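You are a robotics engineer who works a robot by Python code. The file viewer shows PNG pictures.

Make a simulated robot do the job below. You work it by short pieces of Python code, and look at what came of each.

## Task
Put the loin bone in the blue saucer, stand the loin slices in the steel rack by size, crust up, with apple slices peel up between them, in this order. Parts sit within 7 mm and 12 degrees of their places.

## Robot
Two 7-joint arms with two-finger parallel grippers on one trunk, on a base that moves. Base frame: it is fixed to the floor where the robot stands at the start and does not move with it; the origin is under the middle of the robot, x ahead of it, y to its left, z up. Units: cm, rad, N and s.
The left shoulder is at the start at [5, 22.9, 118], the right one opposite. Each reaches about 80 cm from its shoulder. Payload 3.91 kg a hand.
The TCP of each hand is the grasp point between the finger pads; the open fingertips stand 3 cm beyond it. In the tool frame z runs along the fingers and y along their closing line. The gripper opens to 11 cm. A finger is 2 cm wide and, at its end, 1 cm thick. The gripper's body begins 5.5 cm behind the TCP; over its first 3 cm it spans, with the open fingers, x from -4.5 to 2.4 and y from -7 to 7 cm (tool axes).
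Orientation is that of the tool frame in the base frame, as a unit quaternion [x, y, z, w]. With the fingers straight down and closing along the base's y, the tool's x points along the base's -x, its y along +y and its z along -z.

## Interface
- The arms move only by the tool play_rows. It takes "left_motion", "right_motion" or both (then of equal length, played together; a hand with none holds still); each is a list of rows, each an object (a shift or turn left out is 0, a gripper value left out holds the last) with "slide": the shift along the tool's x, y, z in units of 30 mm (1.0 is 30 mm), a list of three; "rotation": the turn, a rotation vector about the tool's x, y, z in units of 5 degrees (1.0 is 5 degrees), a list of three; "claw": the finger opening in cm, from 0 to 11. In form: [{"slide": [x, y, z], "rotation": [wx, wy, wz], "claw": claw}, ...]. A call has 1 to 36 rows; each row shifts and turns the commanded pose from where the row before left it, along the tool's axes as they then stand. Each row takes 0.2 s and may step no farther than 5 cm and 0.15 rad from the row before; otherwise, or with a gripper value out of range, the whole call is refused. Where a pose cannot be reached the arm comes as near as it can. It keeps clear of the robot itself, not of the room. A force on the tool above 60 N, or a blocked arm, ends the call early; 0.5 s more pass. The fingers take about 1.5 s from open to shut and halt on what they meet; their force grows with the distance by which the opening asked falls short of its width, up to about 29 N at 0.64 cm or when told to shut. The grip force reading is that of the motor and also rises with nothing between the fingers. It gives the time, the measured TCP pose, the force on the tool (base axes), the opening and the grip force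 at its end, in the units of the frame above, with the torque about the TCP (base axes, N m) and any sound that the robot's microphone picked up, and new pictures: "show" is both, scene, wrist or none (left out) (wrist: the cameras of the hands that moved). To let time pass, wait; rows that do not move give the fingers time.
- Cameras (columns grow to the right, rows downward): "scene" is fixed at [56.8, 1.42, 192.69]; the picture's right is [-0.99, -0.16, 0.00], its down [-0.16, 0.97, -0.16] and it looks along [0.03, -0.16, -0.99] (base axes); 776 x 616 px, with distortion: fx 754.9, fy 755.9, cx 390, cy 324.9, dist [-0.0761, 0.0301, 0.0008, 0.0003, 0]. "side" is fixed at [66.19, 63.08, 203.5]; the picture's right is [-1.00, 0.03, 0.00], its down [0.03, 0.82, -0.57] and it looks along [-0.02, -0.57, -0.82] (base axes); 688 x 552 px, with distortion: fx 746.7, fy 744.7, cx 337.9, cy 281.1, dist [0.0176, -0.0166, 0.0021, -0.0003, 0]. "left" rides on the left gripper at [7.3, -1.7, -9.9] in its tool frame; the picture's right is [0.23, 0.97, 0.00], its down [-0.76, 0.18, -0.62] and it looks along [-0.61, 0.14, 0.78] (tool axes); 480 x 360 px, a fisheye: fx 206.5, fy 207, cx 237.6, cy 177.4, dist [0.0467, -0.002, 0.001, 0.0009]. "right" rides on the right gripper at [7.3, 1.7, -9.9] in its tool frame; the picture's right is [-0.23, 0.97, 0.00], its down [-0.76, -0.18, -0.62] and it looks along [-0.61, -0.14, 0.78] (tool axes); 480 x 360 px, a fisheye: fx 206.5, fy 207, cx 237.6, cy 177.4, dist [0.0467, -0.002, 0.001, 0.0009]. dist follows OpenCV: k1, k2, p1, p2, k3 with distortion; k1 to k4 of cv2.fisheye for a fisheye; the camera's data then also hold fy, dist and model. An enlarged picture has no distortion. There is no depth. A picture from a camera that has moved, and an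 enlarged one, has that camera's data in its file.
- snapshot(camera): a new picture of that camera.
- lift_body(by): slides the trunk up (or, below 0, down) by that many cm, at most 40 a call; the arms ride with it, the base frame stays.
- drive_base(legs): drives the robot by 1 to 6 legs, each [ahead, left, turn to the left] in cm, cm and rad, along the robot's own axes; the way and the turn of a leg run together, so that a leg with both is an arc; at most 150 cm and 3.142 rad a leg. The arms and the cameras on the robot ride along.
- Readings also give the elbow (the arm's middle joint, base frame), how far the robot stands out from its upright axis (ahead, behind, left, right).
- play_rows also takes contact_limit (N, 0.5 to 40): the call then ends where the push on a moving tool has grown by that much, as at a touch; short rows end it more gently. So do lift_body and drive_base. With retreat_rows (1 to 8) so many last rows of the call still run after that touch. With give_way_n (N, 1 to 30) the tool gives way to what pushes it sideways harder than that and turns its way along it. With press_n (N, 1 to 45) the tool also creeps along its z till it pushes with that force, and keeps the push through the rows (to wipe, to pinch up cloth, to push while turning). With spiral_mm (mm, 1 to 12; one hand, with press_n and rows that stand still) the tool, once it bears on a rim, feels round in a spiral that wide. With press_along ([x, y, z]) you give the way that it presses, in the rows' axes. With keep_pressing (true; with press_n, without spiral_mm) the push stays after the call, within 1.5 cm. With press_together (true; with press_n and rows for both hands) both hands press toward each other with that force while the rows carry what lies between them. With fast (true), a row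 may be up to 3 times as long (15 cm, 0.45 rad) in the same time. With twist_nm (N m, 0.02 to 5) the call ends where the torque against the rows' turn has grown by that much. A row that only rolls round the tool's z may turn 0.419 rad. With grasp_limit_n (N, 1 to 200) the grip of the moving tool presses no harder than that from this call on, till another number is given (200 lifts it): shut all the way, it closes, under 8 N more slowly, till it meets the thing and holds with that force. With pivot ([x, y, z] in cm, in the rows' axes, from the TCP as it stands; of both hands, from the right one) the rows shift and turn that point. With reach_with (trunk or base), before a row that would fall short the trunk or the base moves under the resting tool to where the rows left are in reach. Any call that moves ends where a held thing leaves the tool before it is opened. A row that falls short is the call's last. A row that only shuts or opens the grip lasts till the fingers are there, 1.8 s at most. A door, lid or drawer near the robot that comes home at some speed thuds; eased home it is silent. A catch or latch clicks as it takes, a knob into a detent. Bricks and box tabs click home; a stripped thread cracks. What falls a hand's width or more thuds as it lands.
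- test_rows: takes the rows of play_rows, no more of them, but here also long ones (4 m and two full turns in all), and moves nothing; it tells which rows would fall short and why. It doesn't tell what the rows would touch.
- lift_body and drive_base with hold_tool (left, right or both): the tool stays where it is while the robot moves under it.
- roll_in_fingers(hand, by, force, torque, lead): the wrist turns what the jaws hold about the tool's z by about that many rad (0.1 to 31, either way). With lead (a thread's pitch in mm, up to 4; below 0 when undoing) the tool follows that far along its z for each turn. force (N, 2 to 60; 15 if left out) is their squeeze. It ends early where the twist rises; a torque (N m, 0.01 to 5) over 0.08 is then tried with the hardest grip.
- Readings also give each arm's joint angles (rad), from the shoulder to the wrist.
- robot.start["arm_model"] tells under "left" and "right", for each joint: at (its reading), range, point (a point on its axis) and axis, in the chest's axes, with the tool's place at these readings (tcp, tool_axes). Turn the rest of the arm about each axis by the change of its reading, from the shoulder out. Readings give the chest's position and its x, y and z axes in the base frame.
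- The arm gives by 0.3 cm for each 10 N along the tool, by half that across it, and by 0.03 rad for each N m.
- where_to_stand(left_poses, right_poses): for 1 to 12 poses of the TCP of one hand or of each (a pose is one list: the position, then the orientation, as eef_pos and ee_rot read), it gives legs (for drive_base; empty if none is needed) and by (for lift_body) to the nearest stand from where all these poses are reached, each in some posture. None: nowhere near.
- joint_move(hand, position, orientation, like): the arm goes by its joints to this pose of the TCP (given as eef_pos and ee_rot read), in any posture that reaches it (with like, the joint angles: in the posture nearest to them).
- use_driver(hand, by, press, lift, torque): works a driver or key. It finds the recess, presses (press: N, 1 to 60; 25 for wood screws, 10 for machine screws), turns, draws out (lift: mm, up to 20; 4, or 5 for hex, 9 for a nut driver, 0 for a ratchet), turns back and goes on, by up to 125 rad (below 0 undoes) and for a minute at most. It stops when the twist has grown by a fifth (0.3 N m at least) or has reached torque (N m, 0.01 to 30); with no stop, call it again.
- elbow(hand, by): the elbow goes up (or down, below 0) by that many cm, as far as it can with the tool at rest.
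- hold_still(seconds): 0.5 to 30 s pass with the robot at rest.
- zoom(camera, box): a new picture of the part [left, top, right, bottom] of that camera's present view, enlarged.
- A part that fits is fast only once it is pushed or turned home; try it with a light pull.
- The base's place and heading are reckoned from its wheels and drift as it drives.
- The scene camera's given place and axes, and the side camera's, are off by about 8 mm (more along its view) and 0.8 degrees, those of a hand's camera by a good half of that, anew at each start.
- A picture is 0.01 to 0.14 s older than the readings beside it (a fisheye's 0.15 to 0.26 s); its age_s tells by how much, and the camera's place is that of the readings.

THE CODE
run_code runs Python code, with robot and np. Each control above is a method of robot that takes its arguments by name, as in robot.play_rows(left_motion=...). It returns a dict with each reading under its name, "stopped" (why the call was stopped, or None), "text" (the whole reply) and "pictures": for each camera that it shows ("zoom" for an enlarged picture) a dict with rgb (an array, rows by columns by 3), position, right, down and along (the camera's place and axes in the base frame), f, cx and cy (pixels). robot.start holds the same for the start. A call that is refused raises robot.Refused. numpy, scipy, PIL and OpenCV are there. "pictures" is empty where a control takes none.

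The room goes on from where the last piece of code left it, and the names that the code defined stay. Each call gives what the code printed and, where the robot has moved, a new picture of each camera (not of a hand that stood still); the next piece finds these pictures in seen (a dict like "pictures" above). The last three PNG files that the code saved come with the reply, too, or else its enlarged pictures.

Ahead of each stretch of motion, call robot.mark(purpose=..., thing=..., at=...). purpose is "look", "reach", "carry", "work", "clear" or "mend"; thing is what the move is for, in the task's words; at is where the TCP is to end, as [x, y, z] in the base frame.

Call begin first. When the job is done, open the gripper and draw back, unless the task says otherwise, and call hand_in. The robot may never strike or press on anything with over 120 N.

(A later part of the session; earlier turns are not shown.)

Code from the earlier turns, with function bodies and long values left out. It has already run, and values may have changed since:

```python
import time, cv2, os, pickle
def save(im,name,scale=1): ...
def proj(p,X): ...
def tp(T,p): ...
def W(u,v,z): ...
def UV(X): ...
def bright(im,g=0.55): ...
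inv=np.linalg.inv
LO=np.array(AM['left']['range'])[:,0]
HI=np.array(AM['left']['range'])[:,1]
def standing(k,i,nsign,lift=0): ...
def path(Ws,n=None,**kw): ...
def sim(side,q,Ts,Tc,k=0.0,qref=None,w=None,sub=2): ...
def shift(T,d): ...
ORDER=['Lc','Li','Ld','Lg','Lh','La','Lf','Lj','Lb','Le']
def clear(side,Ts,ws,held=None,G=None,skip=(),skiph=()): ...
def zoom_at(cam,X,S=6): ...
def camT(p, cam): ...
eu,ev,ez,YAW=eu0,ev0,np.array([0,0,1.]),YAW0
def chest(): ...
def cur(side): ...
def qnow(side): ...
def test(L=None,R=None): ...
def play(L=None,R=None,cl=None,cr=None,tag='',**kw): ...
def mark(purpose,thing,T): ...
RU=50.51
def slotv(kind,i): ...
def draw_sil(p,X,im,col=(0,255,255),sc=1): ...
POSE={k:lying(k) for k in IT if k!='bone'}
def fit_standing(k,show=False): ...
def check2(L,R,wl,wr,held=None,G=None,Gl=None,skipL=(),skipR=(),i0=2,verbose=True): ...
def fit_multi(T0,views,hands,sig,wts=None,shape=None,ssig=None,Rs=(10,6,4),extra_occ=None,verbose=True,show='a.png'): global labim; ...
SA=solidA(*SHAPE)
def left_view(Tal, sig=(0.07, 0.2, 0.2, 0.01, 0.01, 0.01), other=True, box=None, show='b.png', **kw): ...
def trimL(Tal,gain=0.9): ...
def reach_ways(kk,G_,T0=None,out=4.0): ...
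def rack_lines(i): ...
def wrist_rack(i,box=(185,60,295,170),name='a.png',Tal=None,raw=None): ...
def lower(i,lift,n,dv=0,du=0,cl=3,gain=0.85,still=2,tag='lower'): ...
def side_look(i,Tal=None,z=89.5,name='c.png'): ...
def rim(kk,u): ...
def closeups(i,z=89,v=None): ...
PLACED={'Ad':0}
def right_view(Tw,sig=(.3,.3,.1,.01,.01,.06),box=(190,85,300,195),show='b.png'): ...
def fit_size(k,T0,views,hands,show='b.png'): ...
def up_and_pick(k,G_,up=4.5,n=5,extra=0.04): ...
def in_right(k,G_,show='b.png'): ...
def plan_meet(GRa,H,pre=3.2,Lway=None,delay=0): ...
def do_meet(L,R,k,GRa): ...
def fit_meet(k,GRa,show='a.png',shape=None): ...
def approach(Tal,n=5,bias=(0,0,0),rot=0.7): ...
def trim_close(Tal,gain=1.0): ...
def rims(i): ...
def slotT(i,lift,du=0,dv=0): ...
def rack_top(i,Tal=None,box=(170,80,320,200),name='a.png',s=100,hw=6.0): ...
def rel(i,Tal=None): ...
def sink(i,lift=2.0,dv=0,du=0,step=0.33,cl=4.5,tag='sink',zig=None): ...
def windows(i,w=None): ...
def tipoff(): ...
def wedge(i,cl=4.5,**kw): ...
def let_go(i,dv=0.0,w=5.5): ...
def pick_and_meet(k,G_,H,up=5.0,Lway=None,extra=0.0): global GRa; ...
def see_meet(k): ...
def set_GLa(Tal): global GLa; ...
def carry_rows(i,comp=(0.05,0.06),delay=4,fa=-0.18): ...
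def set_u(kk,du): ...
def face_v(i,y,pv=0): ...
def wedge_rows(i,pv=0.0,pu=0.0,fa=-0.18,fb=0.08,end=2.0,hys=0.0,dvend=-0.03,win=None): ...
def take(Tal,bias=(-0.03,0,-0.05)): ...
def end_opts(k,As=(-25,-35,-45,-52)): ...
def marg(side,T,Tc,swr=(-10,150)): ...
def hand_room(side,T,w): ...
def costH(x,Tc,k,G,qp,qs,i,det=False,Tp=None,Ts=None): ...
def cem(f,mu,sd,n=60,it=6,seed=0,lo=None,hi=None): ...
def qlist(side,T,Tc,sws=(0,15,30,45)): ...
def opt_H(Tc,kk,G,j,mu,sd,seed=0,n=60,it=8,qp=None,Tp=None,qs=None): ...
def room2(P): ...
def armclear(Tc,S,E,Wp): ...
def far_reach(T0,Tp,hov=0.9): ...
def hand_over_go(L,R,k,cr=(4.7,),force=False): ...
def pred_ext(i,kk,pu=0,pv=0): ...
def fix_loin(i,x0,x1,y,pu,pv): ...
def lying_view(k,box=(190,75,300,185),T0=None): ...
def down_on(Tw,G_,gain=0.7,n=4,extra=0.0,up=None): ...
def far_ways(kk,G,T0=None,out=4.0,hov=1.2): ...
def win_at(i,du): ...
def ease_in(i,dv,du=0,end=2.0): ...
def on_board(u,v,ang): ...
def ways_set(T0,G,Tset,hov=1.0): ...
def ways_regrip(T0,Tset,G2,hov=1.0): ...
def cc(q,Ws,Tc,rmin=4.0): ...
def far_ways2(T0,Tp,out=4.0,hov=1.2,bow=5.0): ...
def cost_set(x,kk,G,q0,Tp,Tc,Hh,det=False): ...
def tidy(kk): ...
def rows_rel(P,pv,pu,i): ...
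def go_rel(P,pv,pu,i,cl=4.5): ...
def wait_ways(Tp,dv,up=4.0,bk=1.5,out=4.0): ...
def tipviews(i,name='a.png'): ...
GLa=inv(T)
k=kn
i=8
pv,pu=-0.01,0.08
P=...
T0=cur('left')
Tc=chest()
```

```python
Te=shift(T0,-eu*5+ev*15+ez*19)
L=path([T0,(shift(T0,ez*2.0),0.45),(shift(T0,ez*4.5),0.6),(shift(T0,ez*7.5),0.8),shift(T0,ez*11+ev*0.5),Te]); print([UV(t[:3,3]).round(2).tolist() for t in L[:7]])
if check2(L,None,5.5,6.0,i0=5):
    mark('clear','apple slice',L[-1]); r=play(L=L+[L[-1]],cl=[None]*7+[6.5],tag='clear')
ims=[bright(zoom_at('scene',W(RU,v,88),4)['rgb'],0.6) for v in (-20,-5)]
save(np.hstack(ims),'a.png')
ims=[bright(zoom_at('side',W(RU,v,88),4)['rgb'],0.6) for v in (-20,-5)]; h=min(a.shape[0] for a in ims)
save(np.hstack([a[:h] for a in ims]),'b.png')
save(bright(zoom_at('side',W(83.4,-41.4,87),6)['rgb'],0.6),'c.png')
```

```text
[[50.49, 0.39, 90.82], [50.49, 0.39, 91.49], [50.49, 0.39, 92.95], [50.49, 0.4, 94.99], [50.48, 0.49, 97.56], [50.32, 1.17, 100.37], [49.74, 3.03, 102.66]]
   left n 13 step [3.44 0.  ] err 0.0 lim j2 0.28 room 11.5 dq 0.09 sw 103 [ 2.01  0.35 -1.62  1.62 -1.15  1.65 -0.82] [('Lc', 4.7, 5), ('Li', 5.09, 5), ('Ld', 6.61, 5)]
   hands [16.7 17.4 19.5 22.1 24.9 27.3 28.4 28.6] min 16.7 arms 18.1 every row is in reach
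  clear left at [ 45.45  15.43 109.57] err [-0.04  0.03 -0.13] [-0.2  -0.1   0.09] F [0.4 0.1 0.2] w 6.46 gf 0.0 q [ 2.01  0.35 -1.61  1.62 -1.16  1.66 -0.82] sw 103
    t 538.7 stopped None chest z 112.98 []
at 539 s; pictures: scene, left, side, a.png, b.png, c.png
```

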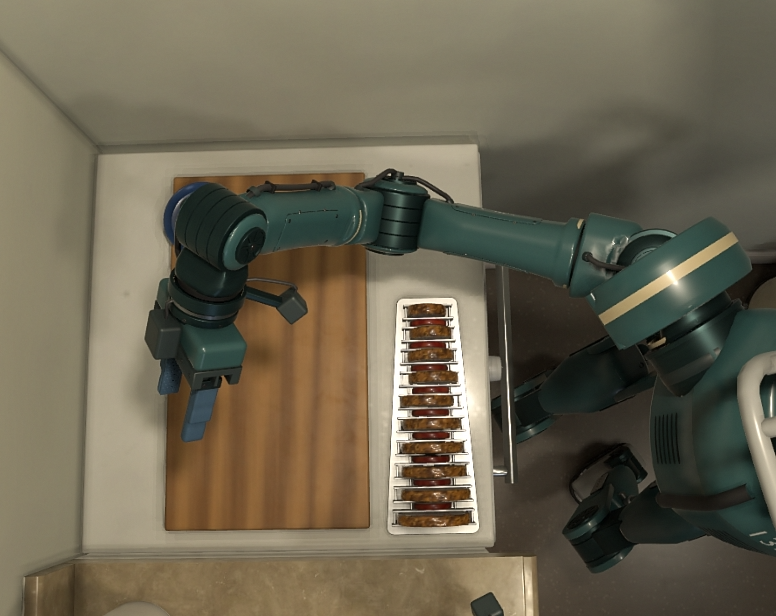

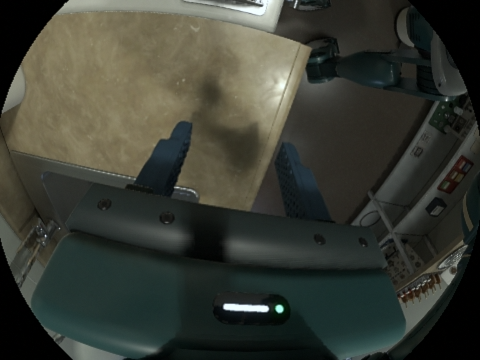

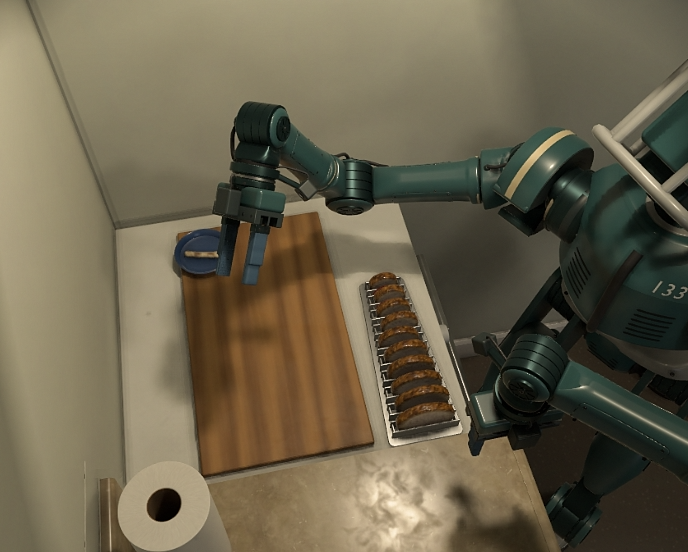

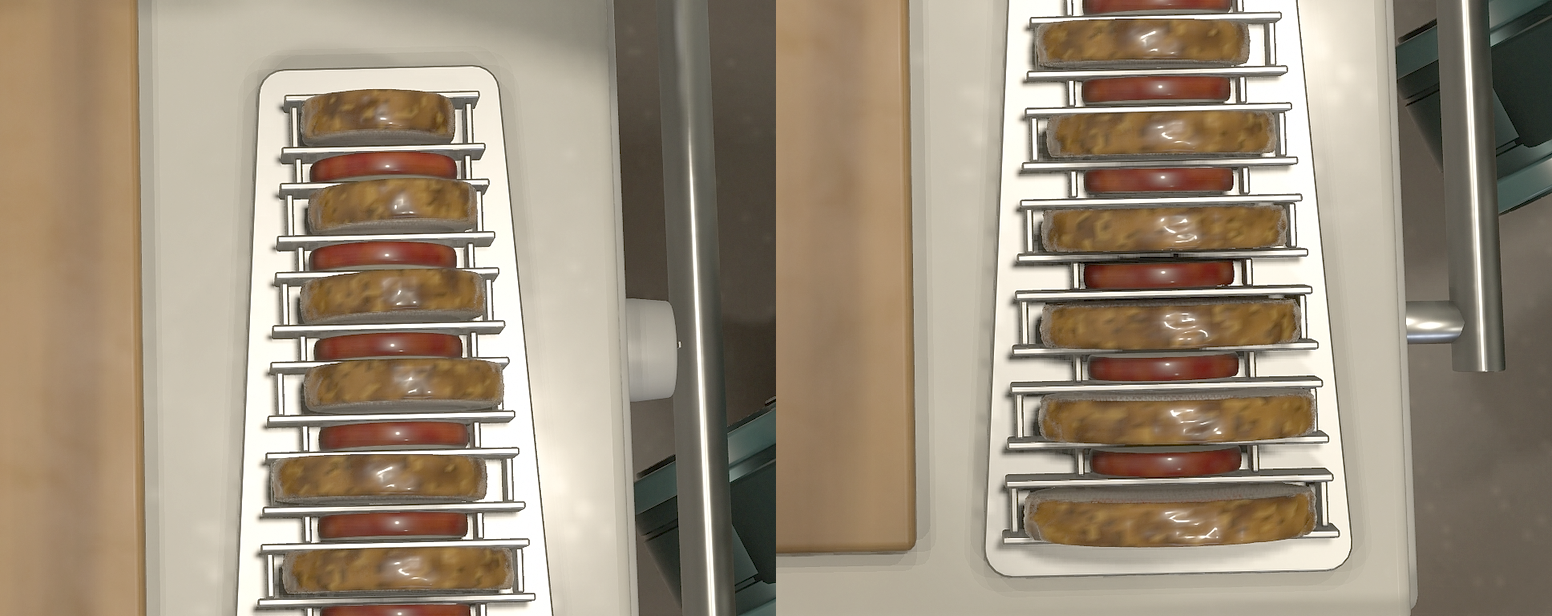

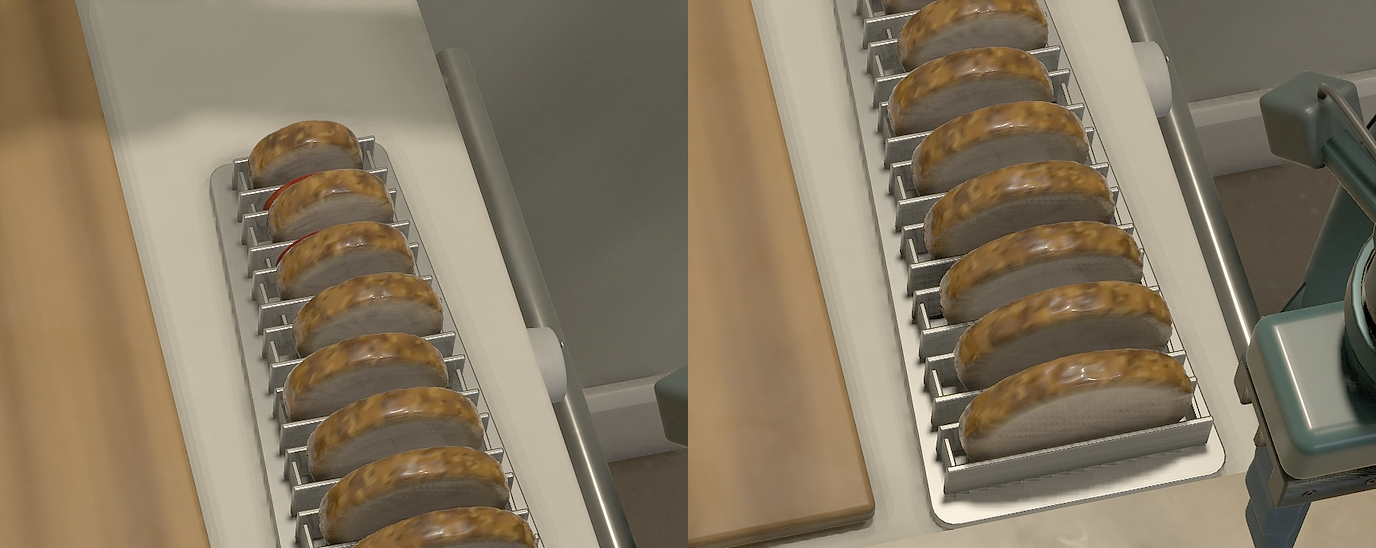

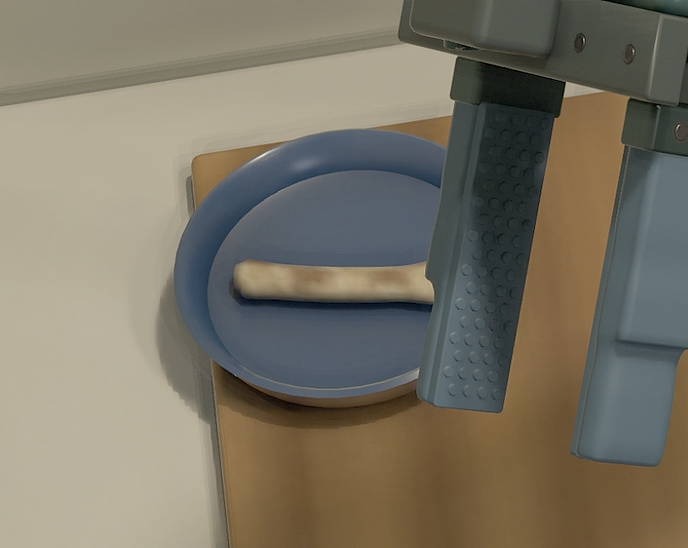

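```python
for kk in ORDER: Tf=fit_standing(kk)
print()
for j in range(9):
    V=camT(zoom_at('scene',W(RU,slotv('A',j),87),6),'scene'); im=V['rgb'].astype(float)
    P=tp(standing('Aa',j,-1),SA); uv=proj(V,P); x0,y0=uv.min(0); x1,y1=uv.max(0)
    m=((im[...,0]>1.55*im[...,1]+4)&(im[...,0]>25)&(im[...,1]<1.9*im[...,2]+6)).astype(np.uint8); box=np.zeros_like(m); box[int(y0)-6:int(y1)+7,int(x0)-30:int(x1)+30]=1
    n_,lab,st_,_=cv2.connectedComponentsWithStats(cv2.morphologyEx(m*box,cv2.MORPH_CLOSE,np.ones((5,5),np.uint8))); a=1+st_[1:,4].argmax(); X,Y,Wd,Hh=st_[a,:4]
    sc=(x1-x0)/5.24; print(j,'length %.2f'%(Wd/sc),'du %.2f dv %.2f'%(-((X+Wd/2-0.5)-(x0+x1)/2)/sc,((Y+Hh/2-0.5)-(y0+y1)/2)/sc),'across %.2f (model %.2f)'%(Hh/sc,(y1-y0)/sc))
ims=[]
for v in (-21.5,-12.5,-3.5):
    V=camT(zoom_at('scene',W(RU,v,87),6),'scene'); im=bright(V['rgb'],0.6).copy()
    for j in range(9): draw_sil(V,tp(standing('Aa',j,-1),SA),im,sc=1.0)
    ims.append(im[:,100:680])
save(np.hstack(ims),'a.png')
s0=robot.start['pictures']['scene']['rgb']; s1=robot.snapshot(camera='scene')['pictures']['scene']['rgb']; save(np.hstack([s0,s1]),'b.png')
s0=robot.start['pictures']['side']['rgb']; s1=robot.snapshot(camera='side')['pictures']['side']['rgb']; save(np.hstack([s0,s1]),'c.png')
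```

```text
Lc 54 64   centre off [ 0.09  0.02 -0.03] tilt [-0.  -0.1  0.1] bottom off u,v [0.1  0.02] above dividers -2.36
Li 55 72   centre off [-0.31 -0.05  0.06] tilt [ 0.  -1.5  0.2] bottom off u,v [-0.23 -0.04] above dividers -2.27
Ld 63 67   centre off [-0.13  0.08  0.02] tilt [-0.  -0.9  0.1] bottom off u,v [-0.08  0.08] above dividers -2.30
Lg 73 107   centre off [0.   0.02 0.02] tilt [-0.   0.2  0.2] bottom off u,v [-0.01  0.02] above dividers -2.31
Lh 68 72   centre off [ 0.01 -0.03 -0.05] tilt [ 0.   0.1 -0.1] bottom off u,v [ 0.   -0.03] above dividers -2.38
La 66 72   centre off [ 0.5  -0.02 -0.07] tilt [-0.  -0.3 -0.9] bottom off u,v [ 0.52 -0.02] above dividers -2.40
Lf 61 65   centre off [-0.42 -0.06  0.03] tilt [ 0.  -0.2  0.1] bottom off u,v [-0.41 -0.06] above dividers -2.30
Lj 52 62   centre off [-0.1   0.01  0.06] tilt [ 0.  -0.3  0.8] bottom off u,v [-0.09  0.01] above dividers -2.27
Lb 56 58   centre off [-0.25 -0.01 -0.03] tilt [0.  0.1 1.1] bottom off u,v [-0.25 -0.01] above dividers -2.36
Le 91 96   centre off [ 0.19 -0.01  0.05] tilt [-0.   0.4 -1.1] bottom off u,v [ 0.18 -0.01] above dividers -2.28

0 length 5.21 du -0.07 dv -0.09 across 1.08 (model 1.35)
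1 length 5.21 du 0.06 dv -0.06 across 1.03 (model 1.26)
2 length 5.15 du -0.05 dv -0.00 across 0.98 (model 1.18)
3 length 5.21 du -0.13 dv -0.04 across 0.95 (model 1.09)
4 length 5.24 du -0.01 dv -0.08 across 0.92 (model 1.01)
5 length 5.25 du -0.00 dv -0.07 across 0.88 (model 0.93)
6 length 5.22 du 0.07 dv 0.05 across 0.97 (model 0.95)
7 length 5.23 du 0.01 dv 0.04 across 0.94 (model 1.04)
8 length 5.24 du 0.03 dv 0.11 across 0.96 (model 1.13)
at 539 s; pictures: a.png, b.png, c.png
```

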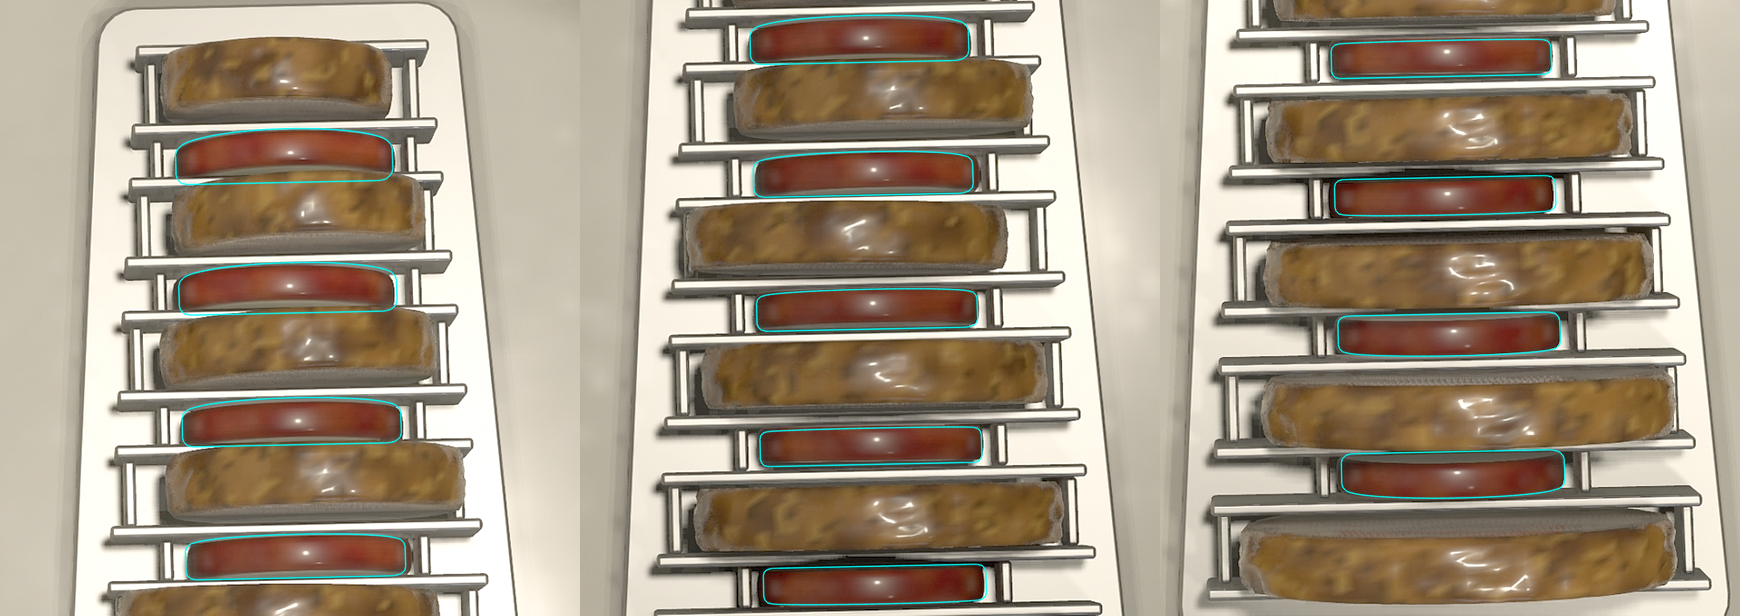

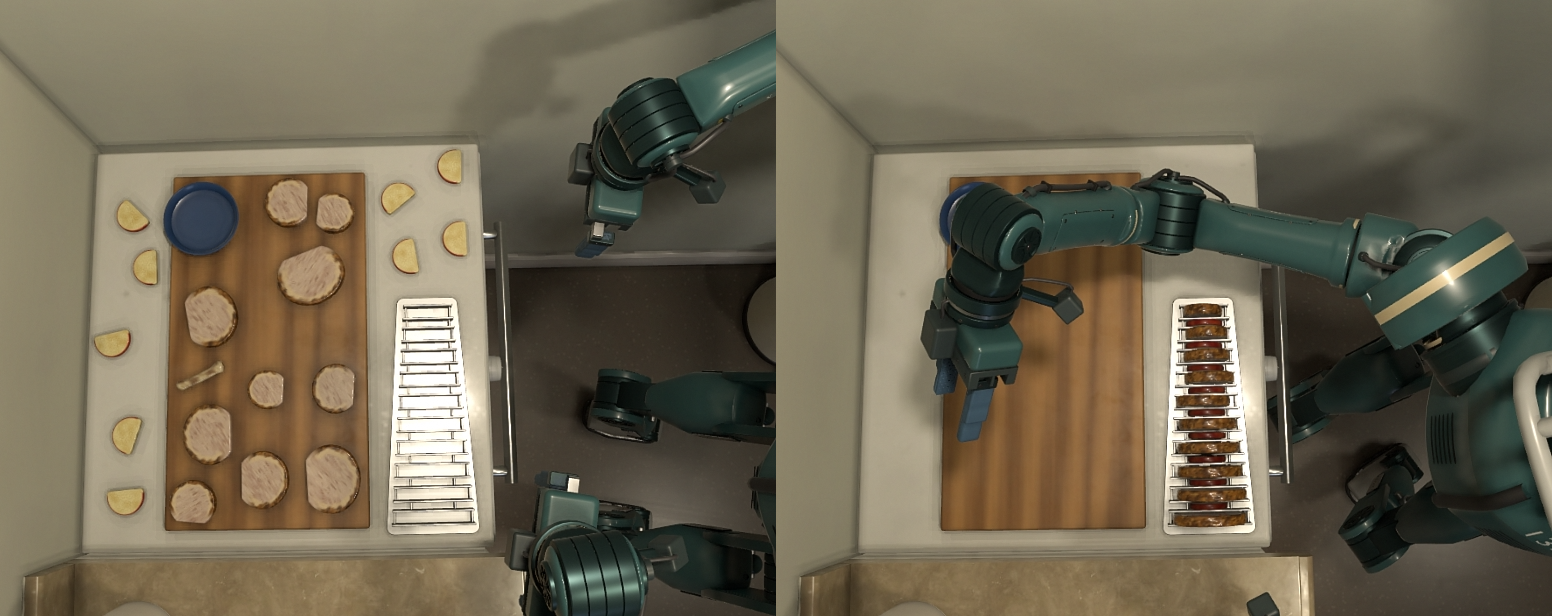

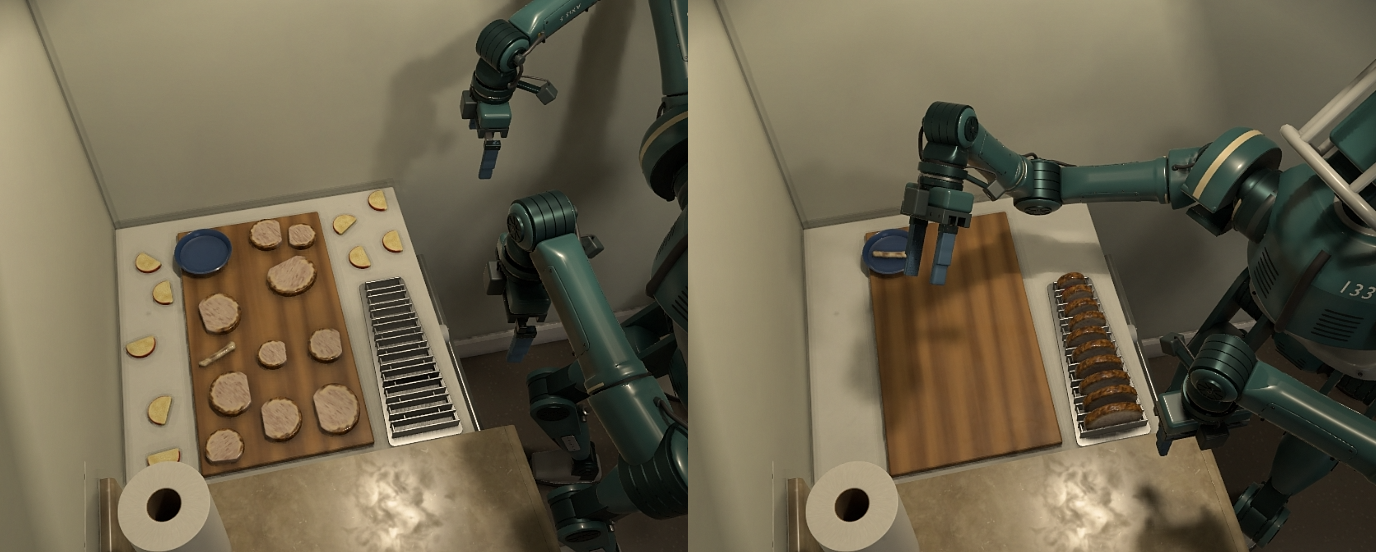

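Request:
hand_in()

```text
Handed in.
```

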